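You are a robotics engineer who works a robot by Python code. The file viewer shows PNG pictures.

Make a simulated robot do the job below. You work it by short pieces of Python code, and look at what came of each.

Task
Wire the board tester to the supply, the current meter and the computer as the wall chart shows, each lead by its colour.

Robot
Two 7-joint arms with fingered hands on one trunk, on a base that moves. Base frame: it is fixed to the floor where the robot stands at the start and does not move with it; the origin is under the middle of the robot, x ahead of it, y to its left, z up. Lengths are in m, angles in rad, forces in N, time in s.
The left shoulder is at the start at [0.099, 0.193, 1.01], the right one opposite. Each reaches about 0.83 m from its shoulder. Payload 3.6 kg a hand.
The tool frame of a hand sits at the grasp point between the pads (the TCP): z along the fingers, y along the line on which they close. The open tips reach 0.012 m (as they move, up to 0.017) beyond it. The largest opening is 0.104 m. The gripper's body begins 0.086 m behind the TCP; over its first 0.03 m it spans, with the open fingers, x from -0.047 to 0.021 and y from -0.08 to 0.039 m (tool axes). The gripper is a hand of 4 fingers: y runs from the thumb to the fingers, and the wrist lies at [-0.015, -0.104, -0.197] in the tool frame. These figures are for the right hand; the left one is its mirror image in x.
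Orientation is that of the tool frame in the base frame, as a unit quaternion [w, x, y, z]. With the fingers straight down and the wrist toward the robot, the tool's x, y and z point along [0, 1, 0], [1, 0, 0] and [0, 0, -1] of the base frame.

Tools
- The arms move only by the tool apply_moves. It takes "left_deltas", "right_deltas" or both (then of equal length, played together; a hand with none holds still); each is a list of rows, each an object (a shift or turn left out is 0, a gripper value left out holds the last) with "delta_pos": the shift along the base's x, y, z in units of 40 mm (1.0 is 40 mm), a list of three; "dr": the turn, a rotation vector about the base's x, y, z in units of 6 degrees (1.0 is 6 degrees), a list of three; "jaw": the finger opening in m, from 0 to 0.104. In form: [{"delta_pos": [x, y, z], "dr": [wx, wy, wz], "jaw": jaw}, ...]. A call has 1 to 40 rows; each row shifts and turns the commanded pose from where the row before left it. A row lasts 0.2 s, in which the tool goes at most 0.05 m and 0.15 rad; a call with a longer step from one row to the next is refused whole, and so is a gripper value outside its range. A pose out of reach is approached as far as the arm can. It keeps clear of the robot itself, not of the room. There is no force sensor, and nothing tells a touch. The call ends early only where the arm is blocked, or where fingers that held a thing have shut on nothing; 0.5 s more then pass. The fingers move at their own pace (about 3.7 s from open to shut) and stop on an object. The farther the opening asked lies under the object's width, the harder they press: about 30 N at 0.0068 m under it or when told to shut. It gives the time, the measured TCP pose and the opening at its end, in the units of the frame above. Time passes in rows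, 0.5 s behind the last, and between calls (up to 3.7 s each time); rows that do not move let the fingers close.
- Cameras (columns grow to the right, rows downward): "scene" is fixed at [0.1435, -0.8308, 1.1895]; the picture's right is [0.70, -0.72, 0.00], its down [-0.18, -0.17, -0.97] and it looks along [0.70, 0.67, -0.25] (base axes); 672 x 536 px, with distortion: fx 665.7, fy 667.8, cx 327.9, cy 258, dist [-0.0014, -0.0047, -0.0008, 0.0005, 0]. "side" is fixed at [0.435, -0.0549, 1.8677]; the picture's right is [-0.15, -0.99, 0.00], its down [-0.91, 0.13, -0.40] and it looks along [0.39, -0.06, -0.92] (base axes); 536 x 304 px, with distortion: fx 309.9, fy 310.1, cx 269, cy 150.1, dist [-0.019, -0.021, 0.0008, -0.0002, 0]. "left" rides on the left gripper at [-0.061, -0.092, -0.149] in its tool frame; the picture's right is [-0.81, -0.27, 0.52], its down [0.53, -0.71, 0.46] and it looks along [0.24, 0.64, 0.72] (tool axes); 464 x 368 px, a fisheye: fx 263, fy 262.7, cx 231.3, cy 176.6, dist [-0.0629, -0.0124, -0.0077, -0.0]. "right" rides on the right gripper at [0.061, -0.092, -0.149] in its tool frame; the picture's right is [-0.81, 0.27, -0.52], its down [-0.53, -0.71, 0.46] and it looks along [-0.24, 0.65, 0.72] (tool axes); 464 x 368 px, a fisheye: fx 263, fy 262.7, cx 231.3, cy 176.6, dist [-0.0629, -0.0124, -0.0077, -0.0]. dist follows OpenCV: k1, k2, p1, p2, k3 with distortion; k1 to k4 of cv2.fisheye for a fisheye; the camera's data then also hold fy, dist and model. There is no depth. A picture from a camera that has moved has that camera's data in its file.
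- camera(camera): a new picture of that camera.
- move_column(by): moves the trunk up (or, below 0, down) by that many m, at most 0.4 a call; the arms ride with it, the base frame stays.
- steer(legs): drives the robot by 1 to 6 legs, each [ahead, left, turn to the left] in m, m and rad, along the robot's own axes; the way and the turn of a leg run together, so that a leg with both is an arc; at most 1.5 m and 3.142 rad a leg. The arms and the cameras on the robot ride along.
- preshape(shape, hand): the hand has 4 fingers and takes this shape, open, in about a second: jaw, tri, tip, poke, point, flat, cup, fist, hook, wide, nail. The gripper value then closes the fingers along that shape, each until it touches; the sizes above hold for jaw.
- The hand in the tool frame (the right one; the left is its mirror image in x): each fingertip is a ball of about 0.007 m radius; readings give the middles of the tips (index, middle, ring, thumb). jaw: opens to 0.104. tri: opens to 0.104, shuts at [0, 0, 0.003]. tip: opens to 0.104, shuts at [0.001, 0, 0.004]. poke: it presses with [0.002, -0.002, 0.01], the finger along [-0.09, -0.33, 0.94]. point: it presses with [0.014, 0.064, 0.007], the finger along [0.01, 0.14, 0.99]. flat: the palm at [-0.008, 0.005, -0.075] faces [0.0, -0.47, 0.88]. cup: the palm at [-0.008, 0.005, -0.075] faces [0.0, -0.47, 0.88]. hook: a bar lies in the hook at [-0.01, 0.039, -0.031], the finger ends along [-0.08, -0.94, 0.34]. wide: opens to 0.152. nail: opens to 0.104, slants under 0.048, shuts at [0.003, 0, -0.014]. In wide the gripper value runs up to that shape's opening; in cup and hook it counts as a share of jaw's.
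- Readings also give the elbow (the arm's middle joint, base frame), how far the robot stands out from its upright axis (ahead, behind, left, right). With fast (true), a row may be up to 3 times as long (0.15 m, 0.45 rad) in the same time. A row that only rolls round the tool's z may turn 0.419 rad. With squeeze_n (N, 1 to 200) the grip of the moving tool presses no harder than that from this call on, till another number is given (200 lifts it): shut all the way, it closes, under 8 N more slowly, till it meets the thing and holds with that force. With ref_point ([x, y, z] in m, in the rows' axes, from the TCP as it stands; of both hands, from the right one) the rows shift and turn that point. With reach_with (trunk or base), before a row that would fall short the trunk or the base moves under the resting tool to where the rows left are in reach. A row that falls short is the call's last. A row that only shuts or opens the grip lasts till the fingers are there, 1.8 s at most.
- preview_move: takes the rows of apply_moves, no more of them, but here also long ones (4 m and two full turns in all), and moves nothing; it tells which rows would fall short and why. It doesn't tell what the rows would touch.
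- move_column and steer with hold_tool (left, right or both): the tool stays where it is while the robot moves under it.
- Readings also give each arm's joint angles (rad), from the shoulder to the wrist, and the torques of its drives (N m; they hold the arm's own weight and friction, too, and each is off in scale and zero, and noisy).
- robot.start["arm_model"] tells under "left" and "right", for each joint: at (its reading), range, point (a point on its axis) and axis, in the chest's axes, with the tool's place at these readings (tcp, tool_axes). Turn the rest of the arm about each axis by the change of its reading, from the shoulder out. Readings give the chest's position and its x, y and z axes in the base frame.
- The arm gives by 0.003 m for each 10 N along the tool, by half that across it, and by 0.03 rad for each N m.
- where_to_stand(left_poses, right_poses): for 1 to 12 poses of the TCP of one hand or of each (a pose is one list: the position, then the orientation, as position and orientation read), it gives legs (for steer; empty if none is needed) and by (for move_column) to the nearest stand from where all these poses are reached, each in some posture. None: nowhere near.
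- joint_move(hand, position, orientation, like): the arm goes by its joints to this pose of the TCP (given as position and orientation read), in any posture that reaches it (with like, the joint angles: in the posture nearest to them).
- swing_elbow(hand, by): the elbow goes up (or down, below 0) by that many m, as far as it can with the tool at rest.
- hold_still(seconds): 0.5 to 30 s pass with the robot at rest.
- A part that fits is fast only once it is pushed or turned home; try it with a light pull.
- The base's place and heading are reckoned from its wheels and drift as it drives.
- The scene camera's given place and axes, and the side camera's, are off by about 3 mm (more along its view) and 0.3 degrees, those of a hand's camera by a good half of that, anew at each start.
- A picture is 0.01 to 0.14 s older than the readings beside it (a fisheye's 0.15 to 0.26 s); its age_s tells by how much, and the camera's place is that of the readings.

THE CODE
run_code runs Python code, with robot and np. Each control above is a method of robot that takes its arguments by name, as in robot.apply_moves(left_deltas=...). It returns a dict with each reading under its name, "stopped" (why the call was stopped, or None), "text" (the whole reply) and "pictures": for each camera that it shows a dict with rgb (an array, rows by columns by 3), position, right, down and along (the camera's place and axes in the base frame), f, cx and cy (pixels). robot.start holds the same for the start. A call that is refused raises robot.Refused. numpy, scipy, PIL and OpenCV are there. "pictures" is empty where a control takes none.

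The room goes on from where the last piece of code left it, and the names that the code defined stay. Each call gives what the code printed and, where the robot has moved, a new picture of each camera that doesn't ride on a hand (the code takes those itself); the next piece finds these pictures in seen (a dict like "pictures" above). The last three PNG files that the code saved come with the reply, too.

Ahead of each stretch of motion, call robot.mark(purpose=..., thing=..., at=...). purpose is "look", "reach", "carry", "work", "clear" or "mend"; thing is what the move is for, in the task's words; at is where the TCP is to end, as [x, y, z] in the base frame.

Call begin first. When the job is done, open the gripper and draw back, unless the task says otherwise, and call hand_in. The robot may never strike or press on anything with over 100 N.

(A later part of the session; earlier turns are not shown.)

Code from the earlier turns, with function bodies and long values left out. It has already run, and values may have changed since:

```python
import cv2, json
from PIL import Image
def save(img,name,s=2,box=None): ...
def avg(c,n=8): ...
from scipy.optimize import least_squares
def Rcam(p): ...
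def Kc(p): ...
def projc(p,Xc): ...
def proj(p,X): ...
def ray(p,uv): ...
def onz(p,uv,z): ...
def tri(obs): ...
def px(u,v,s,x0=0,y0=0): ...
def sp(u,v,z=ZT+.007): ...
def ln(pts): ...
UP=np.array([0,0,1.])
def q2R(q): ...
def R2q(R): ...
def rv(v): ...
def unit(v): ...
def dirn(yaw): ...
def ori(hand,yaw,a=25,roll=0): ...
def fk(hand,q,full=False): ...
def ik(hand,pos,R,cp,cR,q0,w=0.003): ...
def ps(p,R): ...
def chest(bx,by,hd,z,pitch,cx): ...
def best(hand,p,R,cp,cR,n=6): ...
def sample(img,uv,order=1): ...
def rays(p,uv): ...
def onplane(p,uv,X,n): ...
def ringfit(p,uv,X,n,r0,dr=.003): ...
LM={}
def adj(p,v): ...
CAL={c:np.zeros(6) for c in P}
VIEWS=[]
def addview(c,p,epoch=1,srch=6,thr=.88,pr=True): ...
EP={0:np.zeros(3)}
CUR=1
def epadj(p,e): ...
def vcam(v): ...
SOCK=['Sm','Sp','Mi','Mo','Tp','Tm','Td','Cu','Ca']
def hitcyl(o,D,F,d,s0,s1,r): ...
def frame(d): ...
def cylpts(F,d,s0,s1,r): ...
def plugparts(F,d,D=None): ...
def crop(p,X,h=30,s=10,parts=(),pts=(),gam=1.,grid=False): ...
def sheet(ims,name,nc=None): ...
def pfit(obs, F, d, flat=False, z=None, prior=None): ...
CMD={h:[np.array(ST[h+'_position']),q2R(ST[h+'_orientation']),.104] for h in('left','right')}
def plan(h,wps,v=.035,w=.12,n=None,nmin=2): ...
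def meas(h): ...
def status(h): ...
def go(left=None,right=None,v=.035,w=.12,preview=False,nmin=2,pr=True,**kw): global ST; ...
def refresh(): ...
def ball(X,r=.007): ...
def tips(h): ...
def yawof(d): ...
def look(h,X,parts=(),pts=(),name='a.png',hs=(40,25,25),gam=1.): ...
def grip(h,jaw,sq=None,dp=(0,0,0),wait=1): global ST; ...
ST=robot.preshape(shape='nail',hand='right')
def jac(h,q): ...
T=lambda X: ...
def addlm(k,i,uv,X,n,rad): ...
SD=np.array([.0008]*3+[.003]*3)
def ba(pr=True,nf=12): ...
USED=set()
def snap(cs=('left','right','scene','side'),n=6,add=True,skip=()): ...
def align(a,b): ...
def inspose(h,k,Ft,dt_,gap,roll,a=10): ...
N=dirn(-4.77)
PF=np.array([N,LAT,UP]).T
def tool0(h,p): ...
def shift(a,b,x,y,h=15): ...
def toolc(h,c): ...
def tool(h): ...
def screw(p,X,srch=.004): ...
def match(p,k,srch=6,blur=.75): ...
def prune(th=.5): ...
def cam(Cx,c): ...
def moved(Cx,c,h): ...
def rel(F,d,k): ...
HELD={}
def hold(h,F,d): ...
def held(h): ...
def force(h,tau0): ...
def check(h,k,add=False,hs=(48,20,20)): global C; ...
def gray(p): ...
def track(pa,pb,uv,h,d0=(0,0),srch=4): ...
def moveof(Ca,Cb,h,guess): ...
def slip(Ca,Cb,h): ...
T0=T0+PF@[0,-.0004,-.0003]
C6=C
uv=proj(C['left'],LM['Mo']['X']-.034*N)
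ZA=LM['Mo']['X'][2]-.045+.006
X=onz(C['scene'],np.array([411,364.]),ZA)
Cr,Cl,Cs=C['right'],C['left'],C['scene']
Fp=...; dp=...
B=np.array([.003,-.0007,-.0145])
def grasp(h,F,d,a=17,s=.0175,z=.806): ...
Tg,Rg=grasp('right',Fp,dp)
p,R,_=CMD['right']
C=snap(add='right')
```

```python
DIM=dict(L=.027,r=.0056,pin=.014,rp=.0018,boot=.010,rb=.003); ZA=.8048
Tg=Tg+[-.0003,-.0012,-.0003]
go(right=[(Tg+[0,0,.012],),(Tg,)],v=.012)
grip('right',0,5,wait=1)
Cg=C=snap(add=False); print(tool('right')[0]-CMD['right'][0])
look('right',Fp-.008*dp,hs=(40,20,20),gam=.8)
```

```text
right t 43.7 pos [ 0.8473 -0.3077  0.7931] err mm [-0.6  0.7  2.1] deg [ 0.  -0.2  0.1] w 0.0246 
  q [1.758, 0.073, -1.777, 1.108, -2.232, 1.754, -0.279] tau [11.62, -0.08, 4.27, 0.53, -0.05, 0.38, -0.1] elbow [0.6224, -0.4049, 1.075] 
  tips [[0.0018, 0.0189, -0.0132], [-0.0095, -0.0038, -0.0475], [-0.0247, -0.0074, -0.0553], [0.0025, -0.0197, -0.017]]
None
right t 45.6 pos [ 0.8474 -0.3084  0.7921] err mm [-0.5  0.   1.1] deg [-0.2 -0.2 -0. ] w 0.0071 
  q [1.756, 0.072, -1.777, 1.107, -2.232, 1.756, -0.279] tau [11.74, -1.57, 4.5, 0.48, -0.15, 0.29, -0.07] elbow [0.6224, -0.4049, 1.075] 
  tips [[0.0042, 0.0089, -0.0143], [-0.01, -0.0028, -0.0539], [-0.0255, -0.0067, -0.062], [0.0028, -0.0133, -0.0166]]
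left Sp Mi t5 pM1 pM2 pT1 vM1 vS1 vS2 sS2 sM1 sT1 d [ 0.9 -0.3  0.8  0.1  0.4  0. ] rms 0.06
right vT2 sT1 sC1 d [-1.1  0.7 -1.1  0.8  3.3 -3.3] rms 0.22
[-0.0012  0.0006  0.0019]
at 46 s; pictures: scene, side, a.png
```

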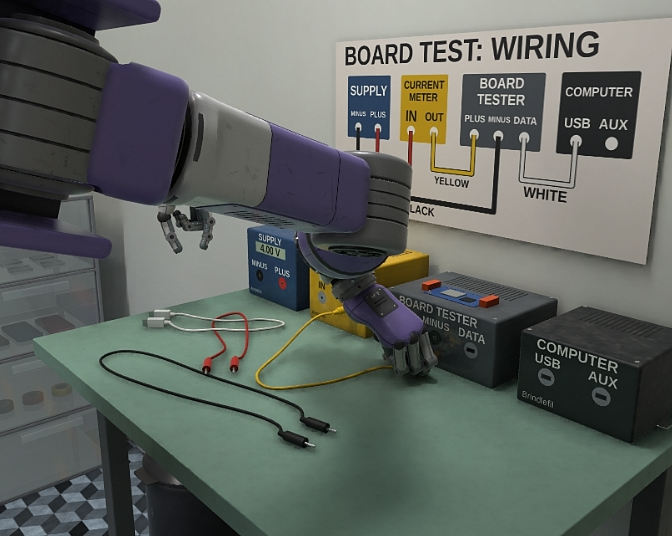

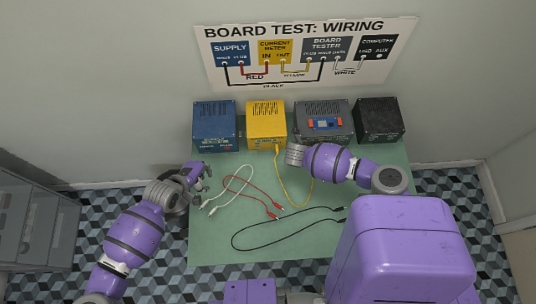

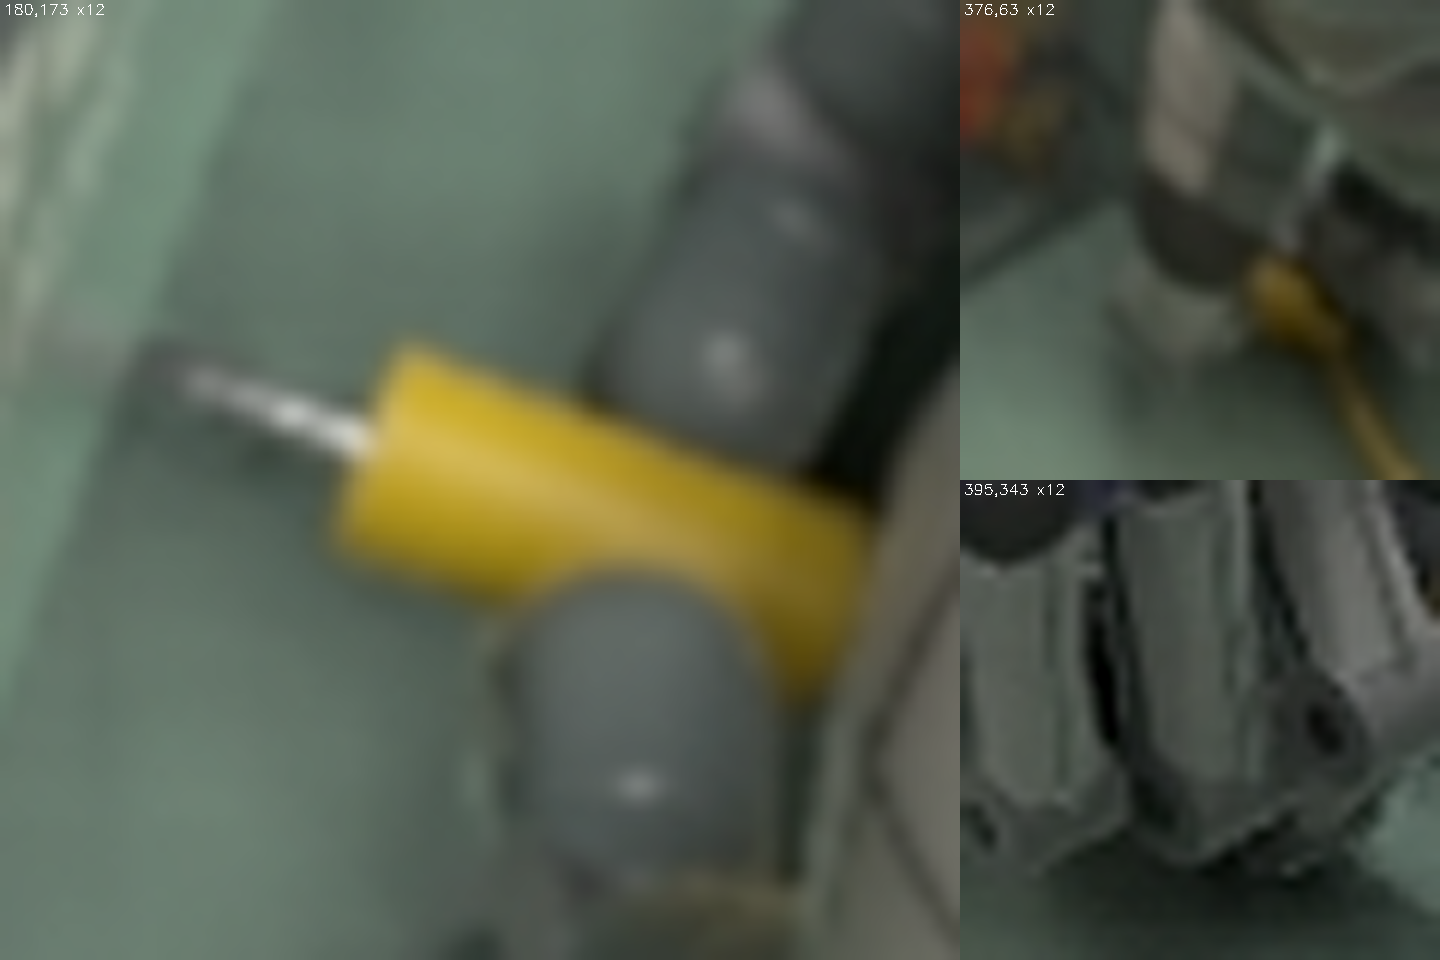

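```python
Cr=C['right']
F,d=pfit([(Cr,px(135,365,12,180,173),.014),(Cr,px(366,445,12,180,173),0),(Cr,px(825,610,12,180,173),None)],Fp,dp,True,ZA+.0005)
hold('right',F,d); p,R=tool('right'); Ft,dt_=(F-p)@R,d@R; print(Ft,dt_)
pi_,Ri=inspose('right','Tp',Ft,dt_,.026,10,17)
robot.mark(purpose='carry',thing='yellow lead',at=pi_.tolist())
go(right=[(CMD['right'][0]+[-.003,0,.016],),(pi_+[-.004,-.02,-.006],),(pi_,Ri)],v=.012,squeeze_n=12)
tau0=np.array(ST['right_joint torques'])
C=snap(add='right'); C2=C; F,d=held('right'); rel(F,d,'Tp'); slip(Cg,C,'right'); print('tool-cmd',np.round((tool('right')[0]-CMD['right'][0])@PF*1e3,1))
def ring(k): return cylpts(LM[k]['X'],N,0,0,.011)
look('right',F,plugparts(F,d)+[ring('Tp')],[LM['Tp']['X']],hs=(48,20,20),gam=.8)
```

```text
F [ 0.8628 -0.3087  0.8053] yaw -5.4 pitch -0.0 res [-0.3 -0.3  0.3  0.3  0.1 -0.  -0.  -0.   0.  -0.   0.  -0. ]
[ 0.0189 -0.0015 -0.0072] [ 0.9552 -0.0475  0.292 ]
right t 48.2 pos [ 0.8401 -0.2604  0.8332] err mm [ 1.2 -0.1  1.6] deg [-0.2 -0.3 -0.1] w 0.0051 
  q [1.805, 0.106, -1.667, 1.269, -2.159, 1.77, -0.209] tau [12.75, -0.89, 6.51, 1.01, -0.4, 0.33, 0.05] elbow [0.6279, -0.4195, 1.0929] 
  tips [[0.0042, 0.009, -0.0128], [-0.0084, -0.0033, -0.058], [-0.0249, -0.0038, -0.0652], [0.0031, -0.0133, -0.0153]]
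left Sp Mi Tp Ca t5 pM1 pM2 pT1 vM1 vS1 vS2 sS2 sM1 sT1 d [ 0.7 -0.5  0.7 -0.1  1.1  0.4] rms 0.06
right vT2 d [ 0.1 -0.1 -0.   0.3  0.1  0.2] rms 0.00
Tp tip (ahead,left,up) mm [-11.2  -0.6   1.6] dir deg (left,up) [-0.   0.4]
plug, thumb, index px [array([-0.7,  2.3]), array([-1.2,  1.4]), array([-0.6,  1.9])]
tool-cmd [ 0.9 -0.6  1.4]
at 48 s; pictures: scene, side, a.png
```

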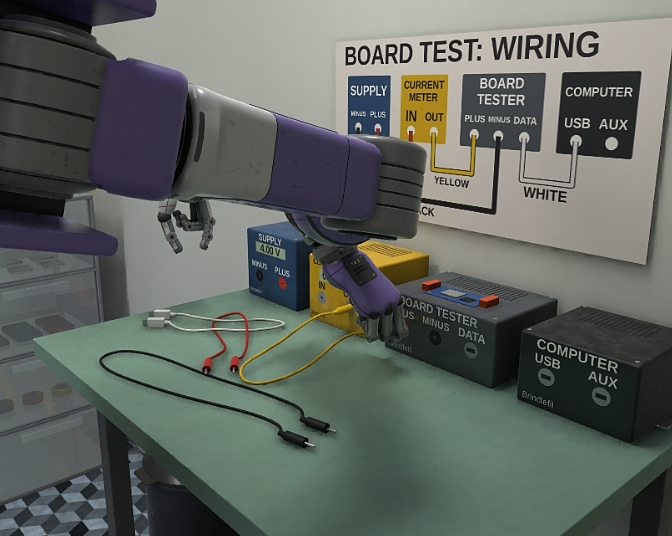

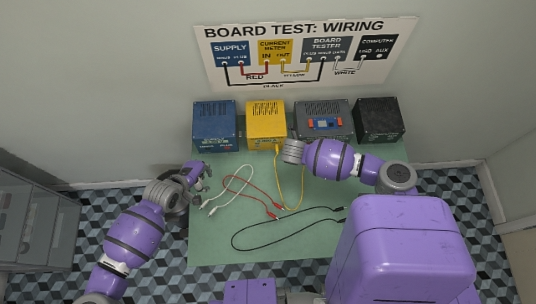

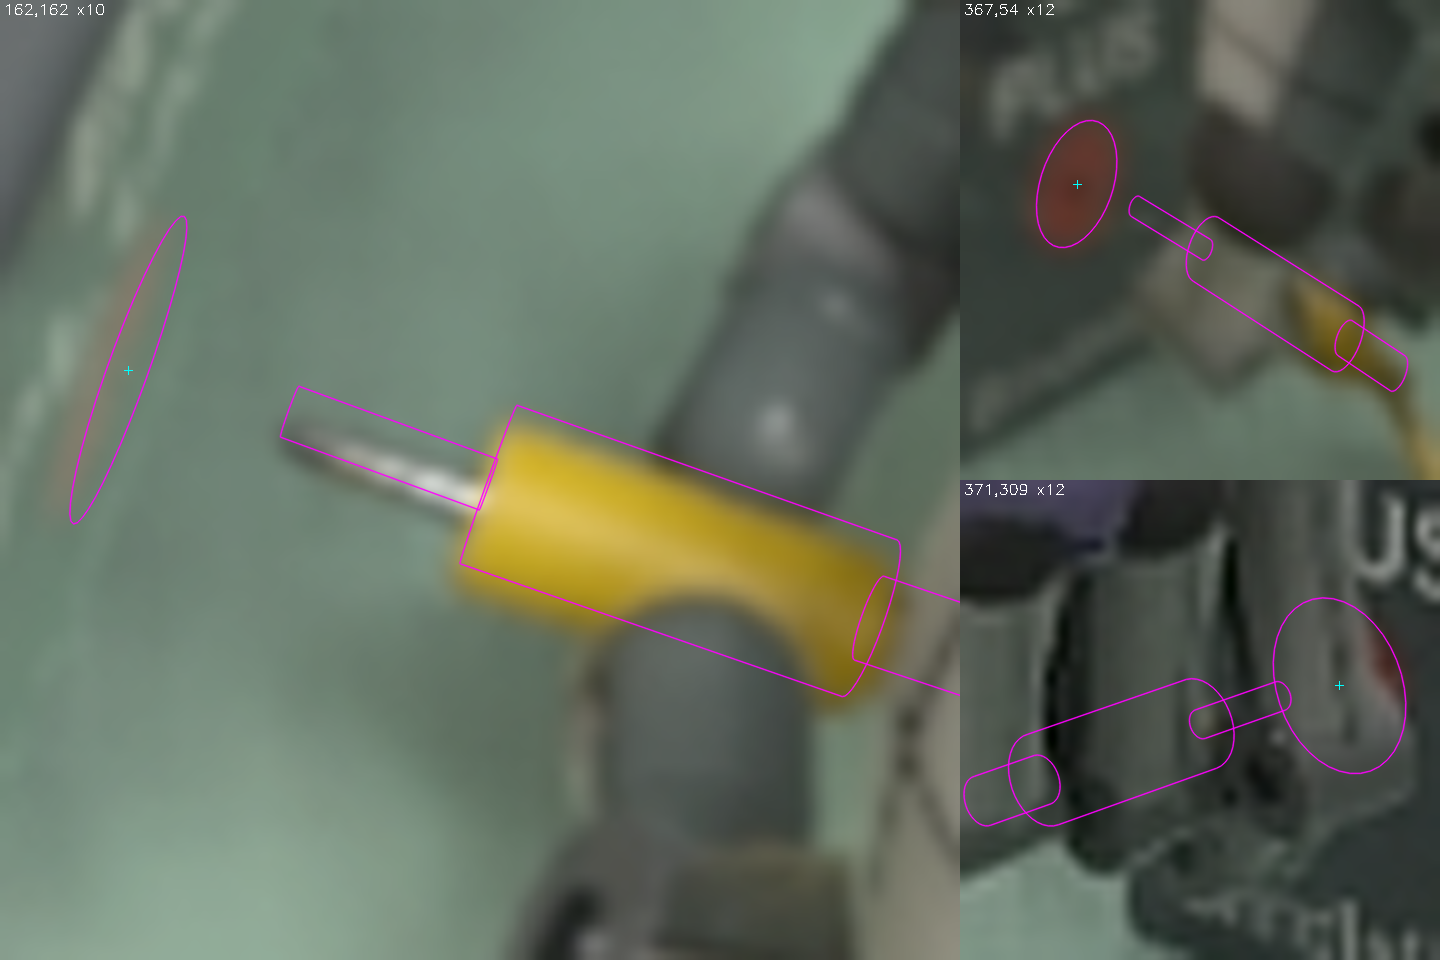

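```python
def full(p,name,s=2.5):
    im=cv2.resize(p['rgb'],None,fx=s,fy=s,interpolation=cv2.INTER_CUBIC)
    for k in LM:
        Xc=(LM[k]['X']-p['position'])@Rcam(p)
        if Xc[2]<.3*np.linalg.norm(Xc): continue
        u=tuple(int(v) for v in (proj(p,LM[k]['X'])+.5)*s); cv2.drawMarker(im,u,(0,255,255),cv2.MARKER_CROSS,7,1); cv2.putText(im,k,(u[0]+8,u[1]-8),0,.4,(255,255,255),1)
    Image.fromarray(im).save(name)
full(C['right'],'a.png')
for k in LM:
    if k[0]=='s': m=screw(C['right'],LM[k]['X']); print(k,m and (m[0]-proj(C['right'],LM[k]['X']),m[1]))
```

```text
sS1 None
sS2 None
sM1 None
sM2 (array([-3.8456, -1.8808]), 1)
sT1 (array([-1.1859, -2.322 ]), 1)
sT2 (array([-1.2019,  1.6834]), np.float64(0.9693883551871171))
sT3 None
sC1 (array([-1.4385,  2.0854]), 1)
sC2 None
at 48 s; pictures: a.png
```

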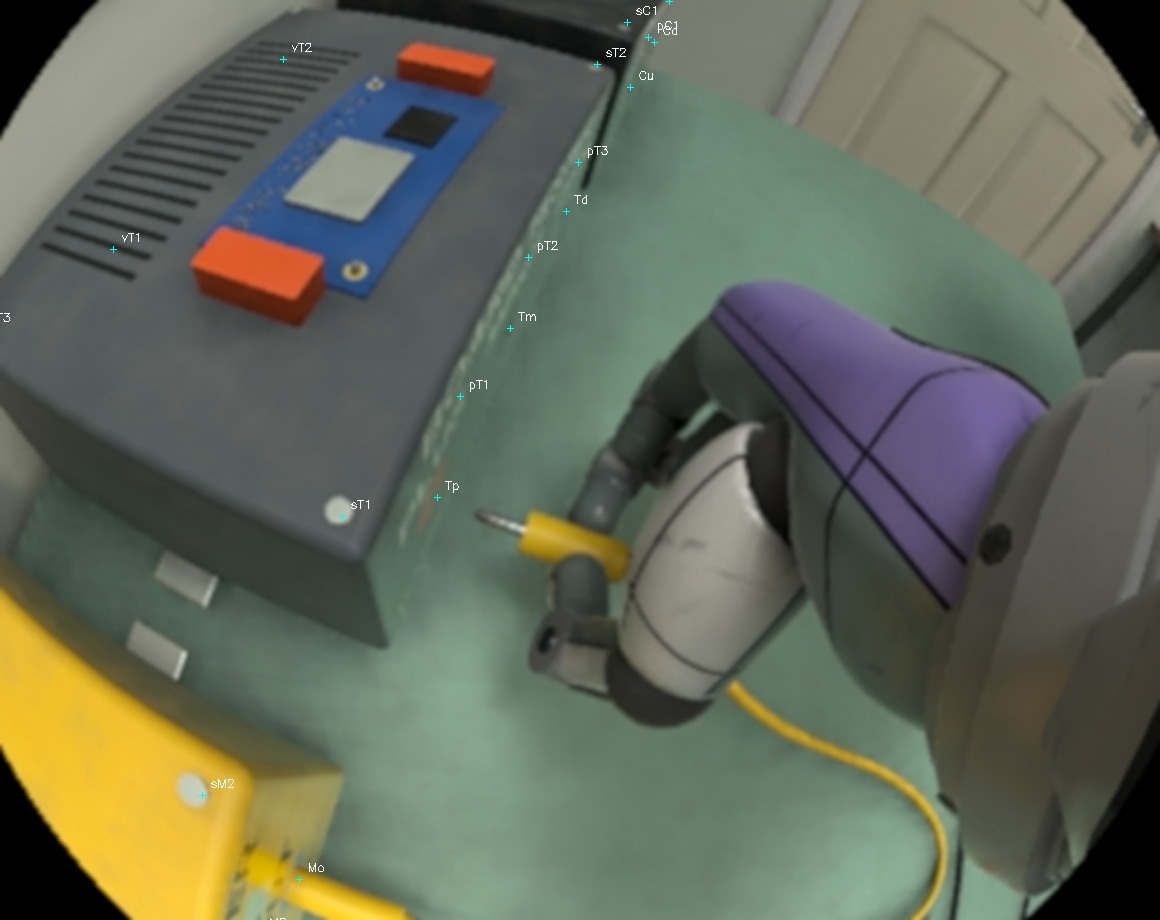

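```python
def solve(v,th=.9):
    ob=v['obs']
    def er(): return proj(vcam(v),np.array([LM[k]['X'] for k in ob]))-np.array(list(ob.values()))
    while ob:
        def f(x):
            v['d']=x; e=er().ravel()/.15
            return np.r_[np.sign(e)*np.sqrt(8*(np.sqrt(1+e*e/4)-1)),x/SD]
        s=least_squares(f,np.zeros(6)+1e-5,x_scale=1e-3); v['d']=s.x; e=np.linalg.norm(er(),axis=1)
        if e.max()<th: print(v['c'],' '.join(ob),'d',np.round(v['d']*1e3,1),'rms %.2f'%np.sqrt((e**2).mean()/2)); break
        del ob[list(ob)[e.argmax()]]
def observe(v,skip=(),srch=5):
    c=vcam(v); v['obs']={}
    for k in LM:
        if k in USED or k in skip: continue
        m=match(c,k,srch)
        if m and m[1]>.93: v['obs'][k]=m[0]
    solve(v)
def snap(cs=('left','right','scene','side'),n=6,add=True,skip=()):
    o={}
    for c in cs:
        ims=[]
        for i in range(n if c in('left','right') else 2):
            p=robot.camera(camera=c)['pictures'][c]; ims.append(p['rgb'].astype(np.float32))
        p=dict(p); p['rgb']=np.clip(np.mean(ims,0)+.5,0,255).astype(np.uint8)
        if c in('left','right'):
            v=dict(c=c,p=p,ep=CUR,obs={},d=np.zeros(6)); observe(v,skip)
            if (add is True or add==c) and v['obs']: VIEWS.append(v)
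            o[c]=vcam(v); o[c]['v']=v; o[c+'0']=adj(p,CAL[c])
        else: o[c]=adj(p,CAL[c])
    return o
v=C['right']['v']; observe(v); VIEWS.append(Cg['right']['v']); observe(VIEWS[-1])
iv=[i for i,w in enumerate(VIEWS) if w is v][0]; V=[vcam(w) for w in VIEWS]; new=[]
for k,uv,rad in(('bT1',(355,271),.0045),('bT2',(376,84),.0045),('bT3',(420,126),.013),('bT4',(352,177),.02)):
    addlm(k,iv,px(*uv,2.5),LM['Tp']['X']+.0535*UP,-UP,rad)
for i,w in enumerate(VIEWS):
    if w['c'] in('left','right') and i!=iv:
        o=[]
        for k in new:
            m=match(V[i],k,3)
            if m and m[1]>.94 and np.linalg.norm(LM[k]['X']-V[i]['position'])<(.3 if LM[k]['rad']<.01 else .6): w['obs'][k]=m[0]; o.append(k+str(np.round(m[0]-proj(V[i],LM[k]['X']),1)))
        print(i,o)
ba(False,20); prune(.6); ba(); refresh(); print({k:LM[k]['X'] for k in new})
Cr=cam(Cg,'right'); Fg,dg=pfit([(Cr,px(135,365,12,180,173),.014),(Cr,px(366,445,12,180,173),0),(Cr,px(825,610,12,180,173),None)],Fp,dp,True,ZA+.0005)
HELD['right']=((Fg-Cr['position'])@Rcam(Cr),dg@Rcam(Cr))
def refit(h,obs):
    F0,d0=held(h); p,R=tool(h); u=unit(R[:,2]-(R[:,2]@d0)*d0)
    F,d=pfit(obs,F0,d0,prior=lambda G,dd:[(G-.017*dd-F0+.017*d0)@u/.001*.5,dd@u/.03*.5]); hold(h,F,d); print('in tool',(F-p)@R,d@R); return F,d
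Cr=C['right']
F,d=refit('right',[(Cr,px(280,435,10,162,162),.014),(Cr,px(479,503,10,162,162),0),(Cr,px(875,645,10,162,162),None)]); rel(F,d,'Tp')
print('tool-cmd',np.round((tool('right')[0]-CMD['right'][0])@PF*1e3,1))
look('right',F,plugparts(F,d)+[ring('Tp')],[LM['Tp']['X']],hs=(48,20,20),gam=.8)
```

```text
right vT2 sM2 sT1 sT2 sC1 d [-0.7  2.6  0.5 16.1 10.5 -3.2] rms 0.31
right vT2 sT1 sC1 d [-0.9  0.5 -1.5 -0.2  2.7 -4.2] rms 0.42
2 []
3 []
4 ['bT3[ 0.3 -0.4]', 'bT4[0. 0.]']
5 ['bT3[1.  0.7]', 'bT4[0.1 0.2]']
6 ['bT4[0.1 0.2]']
7 ['bT3[2.1 1.4]', 'bT4[0.2 0.5]']
8 ['bT4[0.1 0.2]']
9 ['bT4[0.4 0.7]']
10 ['bT4[-0.   0.2]']
11 ['bT3[0.9 2. ]', 'bT4[0.1 0.7]']
12 ['bT4[0.  0.2]']
13 ['bT3[0.9 2.3]', 'bT4[0.1 0.8]']
14 []
15 ['bT4[0.2 1. ]']
16 ['bT3[-0.4  0.8]', 'bT4[-0.2  0.8]']
18 ['bT3[-0.8  1. ]', 'bT4[-0.6  0.3]']
18 {'vT2': [-0.9, -0.0]}
rms [0.05, 0.05, 0.07, 0.07, 0.05, 0.08, 0.09, 0.06, 0.1, 0.05, 0.1, 0.07, 0.06, 0.04, 0.05, 0.06, 0.07, 0.1, 0.03]
left [ 0.0012  0.0023 -0.0016 -0.0028  0.0024 -0.0023]
right [-0.001   0.001  -0.0011  0.0006  0.0027 -0.0013]
Sm[0.9104 0.0949 0.8441] Sp[0.9046 0.0254 0.8442] Mi[ 0.8956 -0.0837  0.8443] Mo[ 0.8897 -0.1533  0.8445] Tp[ 0.8802 -0.2655  0.8443] Tm[ 0.8752 -0.3269  0.844 ] Td[ 0.8699 -0.3884  0.8442] Cu[ 0.8606 -0.5005  0.8441] Ca[ 0.8548 -0.57    0.8441]
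left [ 0.7 -0.5  0.7 -0.1  1.1  0.4]
right [-0.3  1.8  1.  14.1  8.6 -2.9]
{'bT1': array([ 10.3564, -19.5517, -21.9294]), 'bT2': array([ 13.7379, -29.3724, -17.496 ]), 'bT3': array([ 0.9162, -0.351 ,  0.8958]), 'bT4': array([ 0.9235, -0.3203,  0.8971])}
F [ 0.8624 -0.3093  0.8053] yaw -5.6 pitch -0.0 res [-0.3 -0.3  0.3  0.3  0.1 -0.  -0.  -0.  -0.  -0.   0.  -0. ]
F [ 0.8541 -0.2629  0.8453] yaw -4.8 pitch -0.3 res [-0.1 -0.2  0.   0.3  0.1  0.   0.   0.   0.  -0.   0.   0. ]
in tool [ 0.0184 -0.0037 -0.0075] [ 0.9535 -0.0443  0.298 ]
Tp tip (ahead,left,up) mm [-12.2   0.4   0.9] dir deg (left,up) [-0.1 -0.3]
tool-cmd [-0.2 -2.2  0.7]
at 48 s; pictures: a.png
```

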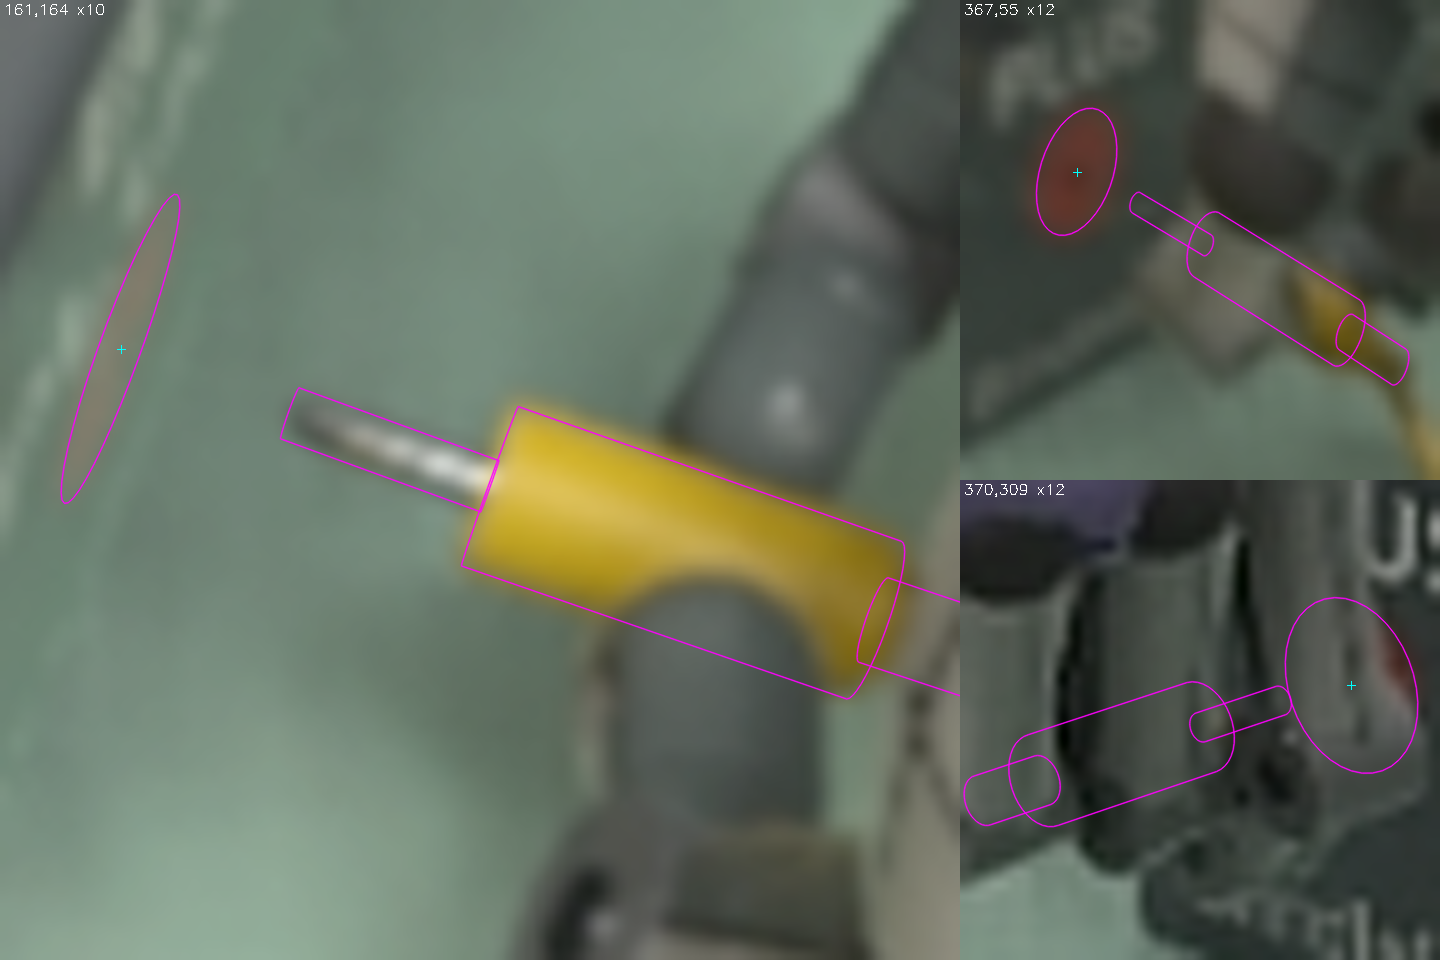

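```python
for k in('bT1','bT2'): LM[k]['dz']=.052; LM[k]['X']=onz(vcam(VIEWS[LM[k]['rv']]),LM[k]['ref'],.8442+.052)
C=snap(add=False); rel(*held('right'),'Tp')
ST=robot.hold_still(seconds=.5); status('right')
C=snap(add='right'); rel(*held('right'),'Tp'); slip(C2,C,'right'); print('tool-cmd',np.round((tool('right')[0]-CMD['right'][0])@PF*1e3,1))
F,d=held('right')
look('right',F,plugparts(F,d)+[ring('Tp')],[LM['Tp']['X']],hs=(48,20,20),gam=.8)
```

```text
left Sp Mi Tp Ca t5 pM1 pM2 pT1 vM1 vS1 vS2 sS2 sM1 sT1 bT3 bT4 d [ 0.8 -0.5  0.7 -0.1  0.9  0.4] rms 0.06
right vT2 sM2 sT1 sT2 sC1 bT1 bT2 bT3 bT4 d [-0.2  1.8  0.9 13.9  8.3 -2.7] rms 0.12
Tp tip (ahead,left,up) mm [-12.1   0.5   1. ] dir deg (left,up) [-0.1 -0.2]
right t 48.7 pos [ 0.8402 -0.2606  0.8331] err mm [ 1.3 -0.3  1.5] deg [-0.2 -0.3 -0.1] w 0.0051 
  q [1.805, 0.106, -1.667, 1.269, -2.161, 1.768, -0.211] tau [12.99, -1.02, 6.22, 0.77, -0.33, 0.41, 0.01] elbow [0.6281, -0.4216, 1.0924] 
  tips [[0.0042, 0.009, -0.0128], [-0.0084, -0.0033, -0.058], [-0.0249, -0.0038, -0.0652], [0.0031, -0.0133, -0.0153]]
left Sp Mi Tp t5 pM1 pM2 pT1 pC2 vM1 vS1 vS2 sS2 sM1 sM2 sT1 bT4 d [ 0.8 -0.3  0.8 -0.2  0.6  0.2] rms 0.10
right vT2 sM2 sT1 sT2 sC1 bT1 bT2 bT3 bT4 d [ 0.7  0.4 -0.4 -0.6  0.  -0.6] rms 0.15
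Tp tip (ahead,left,up) mm [-11.9   2.1   1.9] dir deg (left,up) [-0.1 -0. ]
plug, thumb, index px [array([-0.,  0.]), array([-0.,  0.]), array([-0. ,  0.1])]
tool-cmd [ 0.1 -0.3  1.5]
at 49 s; pictures: scene, side, a.png
```

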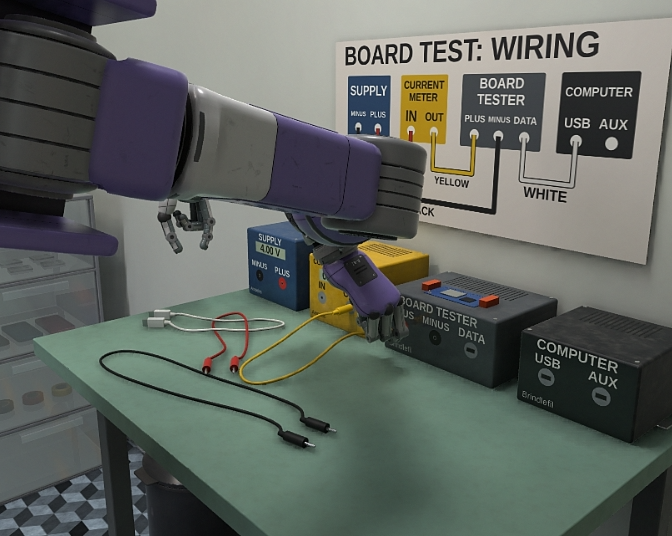

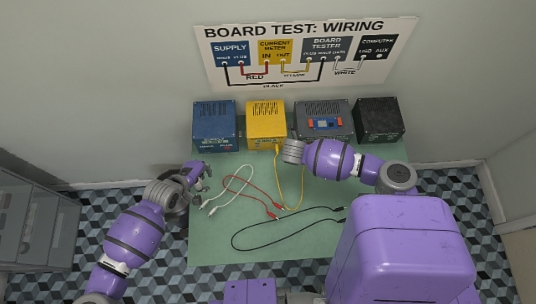

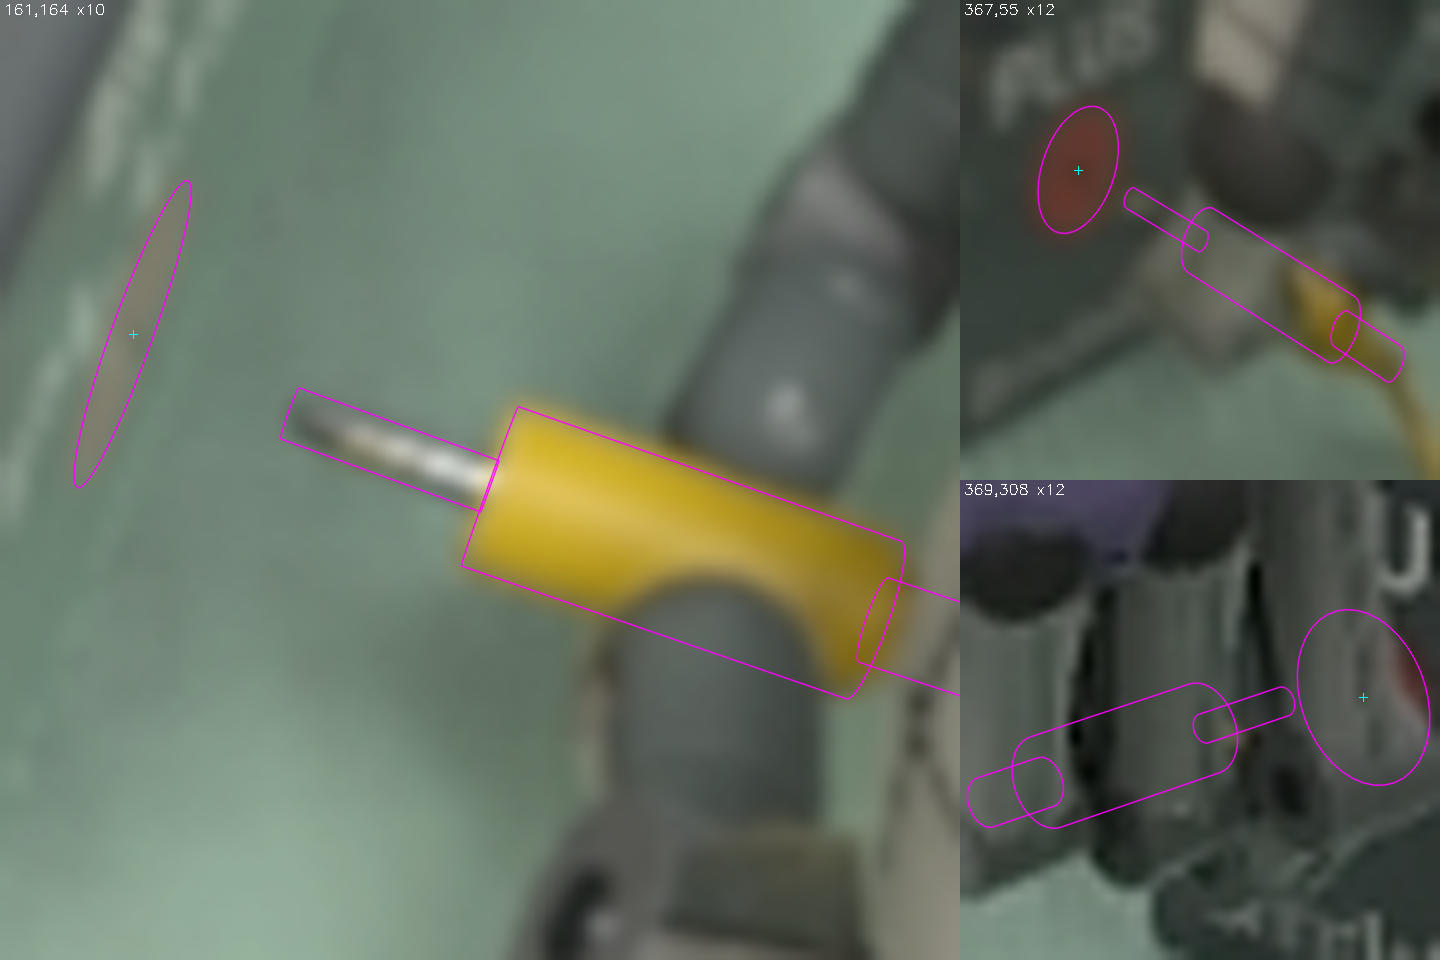

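```python
for i,v in enumerate(VIEWS): v['w']=1. if (i in(0,1,2,3,8,10,12,15) or v is Cg['right']['v'] or v is C['right']['v']) else .35
C2['right']['v']['w']=.1
import types
def ba(pr=True,nf=12):
    ks=list(LM); cs=list(CAL); hv=[v for v in VIEWS if v['c'] in('left','right')]; es=list(EP)
    x0=np.r_[np.concatenate([LM[k]['X'] for k in ks]),np.concatenate([CAL[c] for c in cs]),np.concatenate([v['d'] for v in hv]),np.concatenate([EP[e] for e in es])]
    def put(x):
        i=0
        for k in ks: LM[k]['X']=x[i:i+3].copy(); i+=3
        for c in cs: CAL[c]=x[i:i+6].copy(); i+=6
        for v in hv: v['d']=x[i:i+6].copy(); i+=6
        for e in es: EP[e]=x[i:i+3].copy(); i+=3
    cache={}
    def res(v):
        o=v['obs']
        if not o: return np.zeros((0,2))
        key=np.r_[v['d'],CAL[v['c']],EP.get(v['ep'],0)].tobytes()
        if cache.get(id(v),(None,))[0]!=key: c=vcam(v); cache[id(v)]=(key,c,Rcam(c))
        _,c,R=cache[id(v)]
        return projc(c,(np.array([LM[k]['X'] for k in o])-c['position'])@R)-np.array(list(o.values()))
    def f(x):
        put(x); r=[]
        for v in VIEWS:
            e=res(v).ravel()/.12; r.append(np.sign(e)*np.sqrt(4*np.log1p(e*e/4)))
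        for c in cs: r.append(CAL[c]/(np.array([.008]*3+[.008]*3) if c in('scene','side') else np.array([.002]*3+[.003]*3)))
        for v in hv: r.append(v['d']/SD*v.get('w',1))
        for e in es: r.append(EP[e]/.01)
        z=np.array([LM[k]['X'][2] for k in SOCK]); r.append((z-z.mean())/.0002)
        r.append([(LM[k]['X'][2]-z.mean()-LM[k]['dz'])/.001 for k in ks if 'dz' in LM[k]])
        return np.concatenate(r)
    s=least_squares(f,x0,x_scale=1e-3,max_nfev=nf); put(s.x)
    if pr:
        print('rms',[round(float(np.sqrt((res(v)**2).mean())),2) for v in VIEWS if v['obs']])
        for c in cs[2:]: print(c,CAL[c])
        print(' '.join(k+str(LM[k]['X']) for k in SOCK))
def go(left=None,right=None,v=.035,w=.12,preview=False,nmin=2,pr=True,still=2,**kw):
    global ST
    H={h:x for h,x in(('left',left),('right',right)) if x}
    n=max(len(plan(h,x,v,w,nmin=nmin)[0]) for h,x in H.items()); pl={h:plan(h,x,v,w,n) for h,x in H.items()}
    if preview:
        print(n,'rows:',robot.preview_move(**{h+'_deltas':pl[h][0][:40] for h in H})['text']); return
    for i in range(0,n,40):
        ST=robot.apply_moves(**{h+'_deltas':(pl[h][0]+[{}]*still)[i:i+40] for h in H},**kw)
        if ST['stopped']: break
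    for h in H: CMD[h]=pl[h][1]
    bad=ST['stopped'] or any(np.linalg.norm(meas(h)[0]-CMD[h][0])>.012 for h in H)
    if pr or bad:
        for h in H: status(h)
    if bad:
        for h in H: CMD[h][:2]=meas(h)
        print(ST['text'][:200]); raise RuntimeError('stopped: %s'%ST['stopped'])
    return ST
def aim(h,k):
    F,d=held(h); return CMD[h][0]+LM[k]['X']-F-DIM['pin']*d     # command that puts the tip at the mouth
C2=C; tau0=np.array(ST['right_joint torques']); T0=aim('right','Tp')
robot.mark(purpose='work',thing='yellow lead',at=(T0+.014*N).tolist())
go(right=[(T0-.004*N,),(T0+.008*N,)],v=.004,squeeze_n=16)
check('right','Tp'); slip(C2,C,'right')
```

```text
right t 51.1 pos [ 0.8556 -0.2652  0.8291] err mm [-3.  -1.2 -0.7] deg [-0.2 -0.3 -0.1] w 0.0054 
  q [1.806, 0.08, -1.67, 1.173, -2.162, 1.73, -0.269] tau [15.64, 0.04, 6.99, -0.05, -1.89, -0.48, 0.37] elbow [0.6302, -0.4142, 1.0939] 
  tips [[0.0044, 0.0078, -0.0136], [-0.0097, -0.0018, -0.0592], [-0.025, -0.0038, -0.0664], [0.002, -0.0118, -0.0162]]
left Sp Mi Cu Ca t5 pM1 pM2 pC1 vM1 vS1 vS2 sS2 sM1 sM2 sT1 bT4 d [ 0.5  0.8  0.2 -2.2 -0.2 -0.6] rms 0.12
right vT2 sM2 sT1 sT2 sC1 bT1 bT2 bT3 bT4 d [ 0.1 -0.4 -0.1 -1.3 -2.3 -0.3] rms 0.14
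Tp tip (ahead,left,up) mm [ 3.8  0.4 -0.7] dir deg (left,up) [-0.1 -0.2]
tool-cmd [-4.1  0.   0.9] force [-8.  -0.9 -0.7]
plug, thumb, index px [array([5.8, 0.4]), array([ 2.9, -0.6]), array([0.7, 0.4])]
at 51 s; pictures: scene, side, a.png
```

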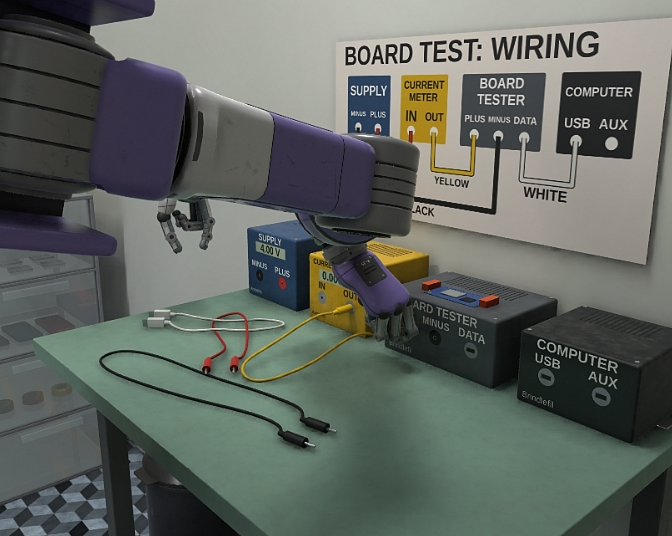

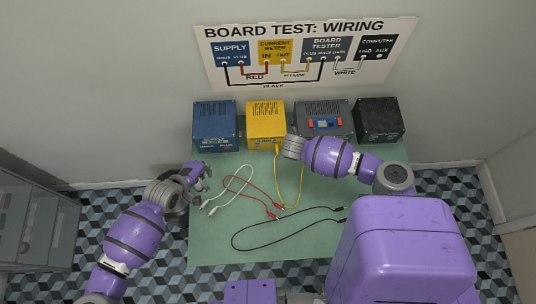

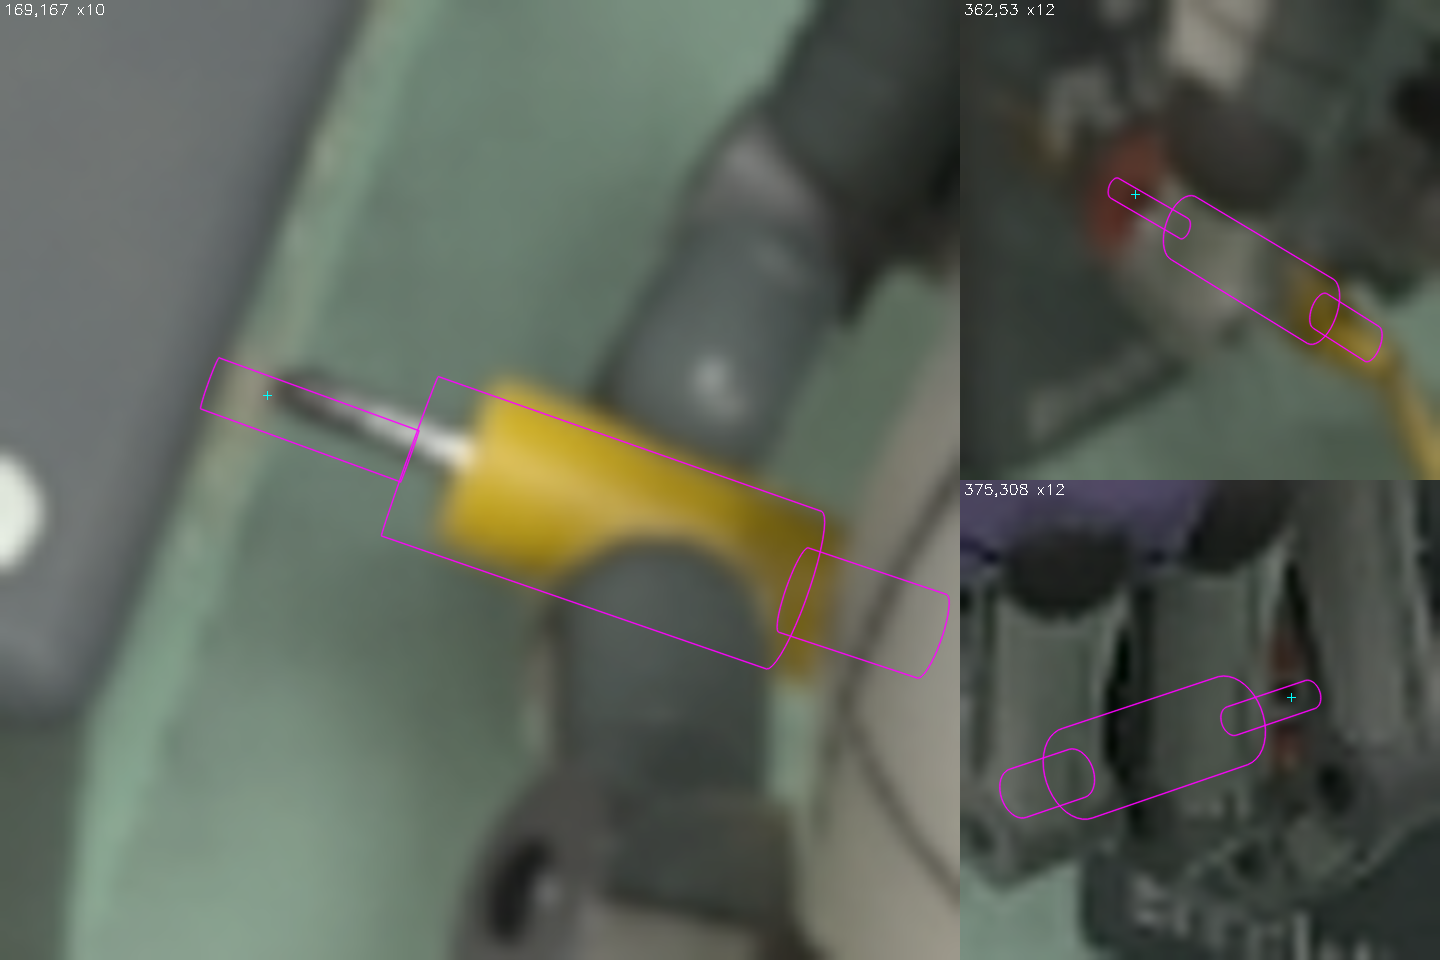

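```python
C3=C
X=LM['Tp']['X']
def crop2(p,X,h,s,parts=(),pts=(),lo=1,hi=99):
    q=dict(p); c=np.round(proj(p,X)).astype(int); w=p['rgb'][max(0,c[1]-h):c[1]+h,max(0,c[0]-h):c[0]+h]; a,b=np.percentile(w,[lo,hi])
    q['rgb']=np.clip((p['rgb']-a)/(b-a)*255,0,255).astype(np.uint8); return crop(q,X,h,s,parts,pts,.8)
L=dict(C['left']); L['rgb']=avg('left',30)['rgb']
sheet([crop2(C['scene'],X,12,20,pts=[X]),crop2(L,X,12,20,pts=[X]),crop2(C['side'],X,12,20,pts=[X]),crop2(C2['scene'],X-.01*N,12,20,pts=[X,X-.012*N,X-.026*N]),crop2(C2['left'],X-.01*N,12,20,pts=[X,X-.012*N]),crop2(C['right'],X,20,12,pts=[X])],'a.png',3)
```

```text
5.570205
at 51 s; pictures: a.png
```

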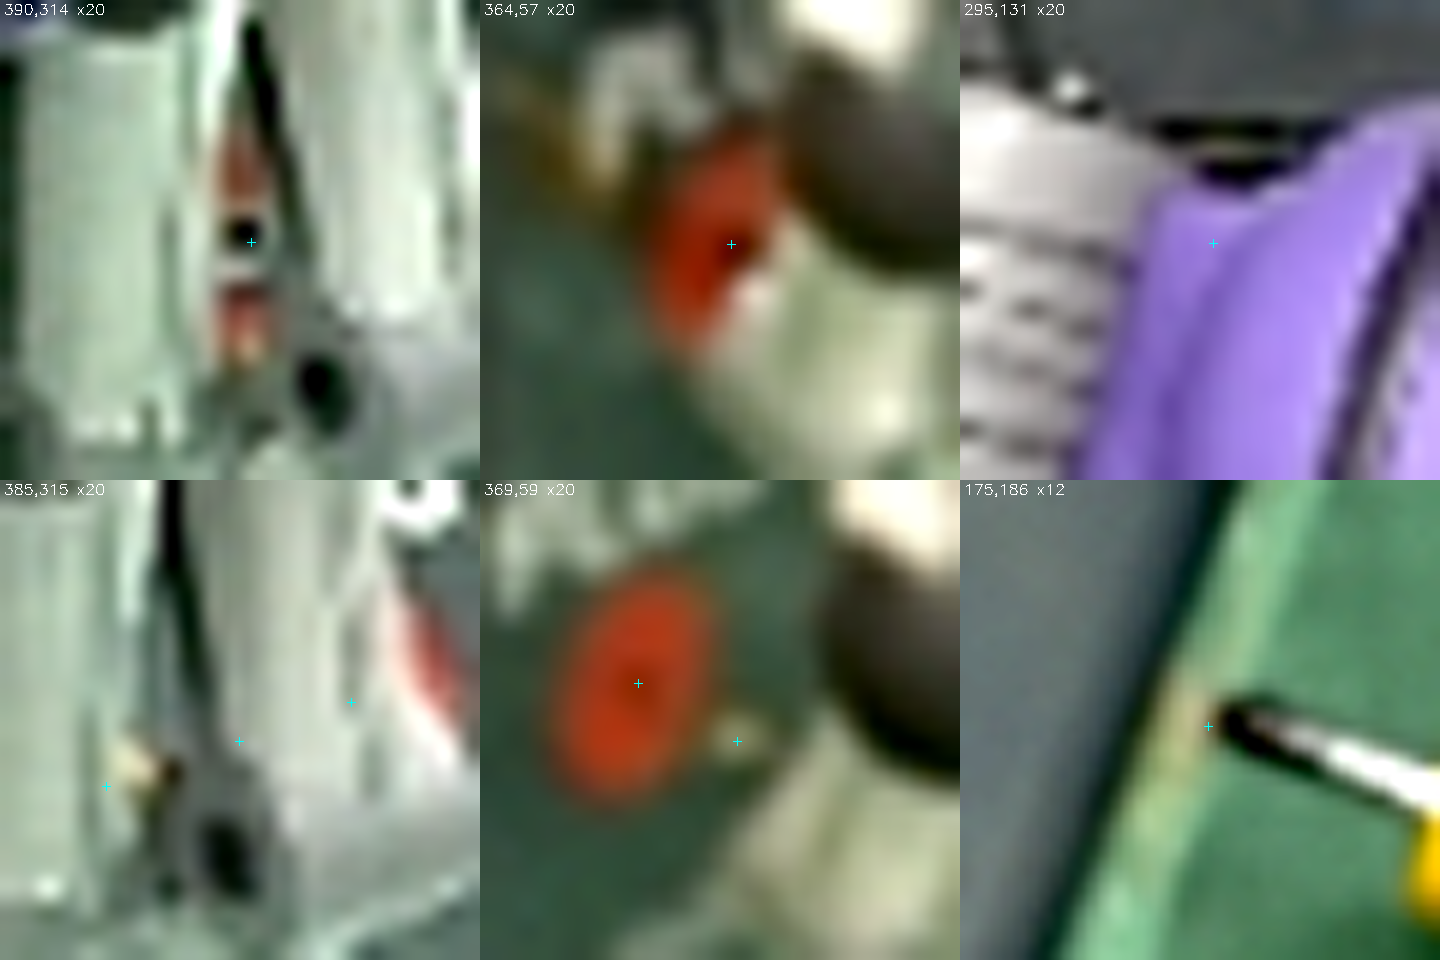

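```python
robot.mark(purpose='mend',thing='yellow lead',at=(T0+.014*N).tolist())
T1=T0+PF@[0,.0008,.0023]
go(right=[(T0-.001*N,),(T1-.0015*N,)],v=.005)
check('right','Tp'); slip(C2,C,'right')
def near(h,k,name='b.png',gap=0):
    X=LM[k]['X']; o='left' if h=='right' else 'right'; pts=[X,X-.007*N,X-.014*N]
    sheet([crop2(C['scene'],X-gap*N,12,20,pts=pts),crop2(C[o],X-gap*N,12,20,pts=pts),crop2(C[h],X-.005*N-gap*N,20,12,pts=pts)],name)
near('right','Tp')
```

```text
right t 52.7 pos [ 0.8501 -0.263   0.8325] err mm [ 0.9 -0.6  0.4] deg [-0.2 -0.3 -0.1] w 0.0046 
  q [1.808, 0.094, -1.669, 1.216, -2.161, 1.747, -0.243] tau [13.28, -1.29, 6.19, 0.76, -0.37, 0.39, -0.02] elbow [0.6311, -0.4141, 1.0936] 
  tips [[0.0044, 0.0078, -0.0136], [-0.0097, -0.0018, -0.0592], [-0.025, -0.0038, -0.0664], [0.0031, -0.0132, -0.0152]]
left Sp Mi Ca t5 pM1 pM2 pC2 vM1 vS1 vS2 sS2 sM1 sM2 sT1 bT4 d [ 0.6  0.1  0.   0.1 -1.1  0.5] rms 0.11
right vT2 sM2 sT1 sT2 sC1 bT1 bT2 bT3 bT4 d [ 1.4 -0.7 -0.5 -1.   0.6 -0.7] rms 0.13
Tp tip (ahead,left,up) mm [-2.2  0.2  0.7] dir deg (left,up) [-0.1 -0. ]
tool-cmd [-0.6 -0.9 -0. ] force [-0.  -0.2 -0.4]
plug, thumb, index px [array([ 3. , -1.1]), array([-0.4, -1.2]), array([0.4, 0.5])]
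at 53 s; pictures: scene, side, a.png, b.png
```

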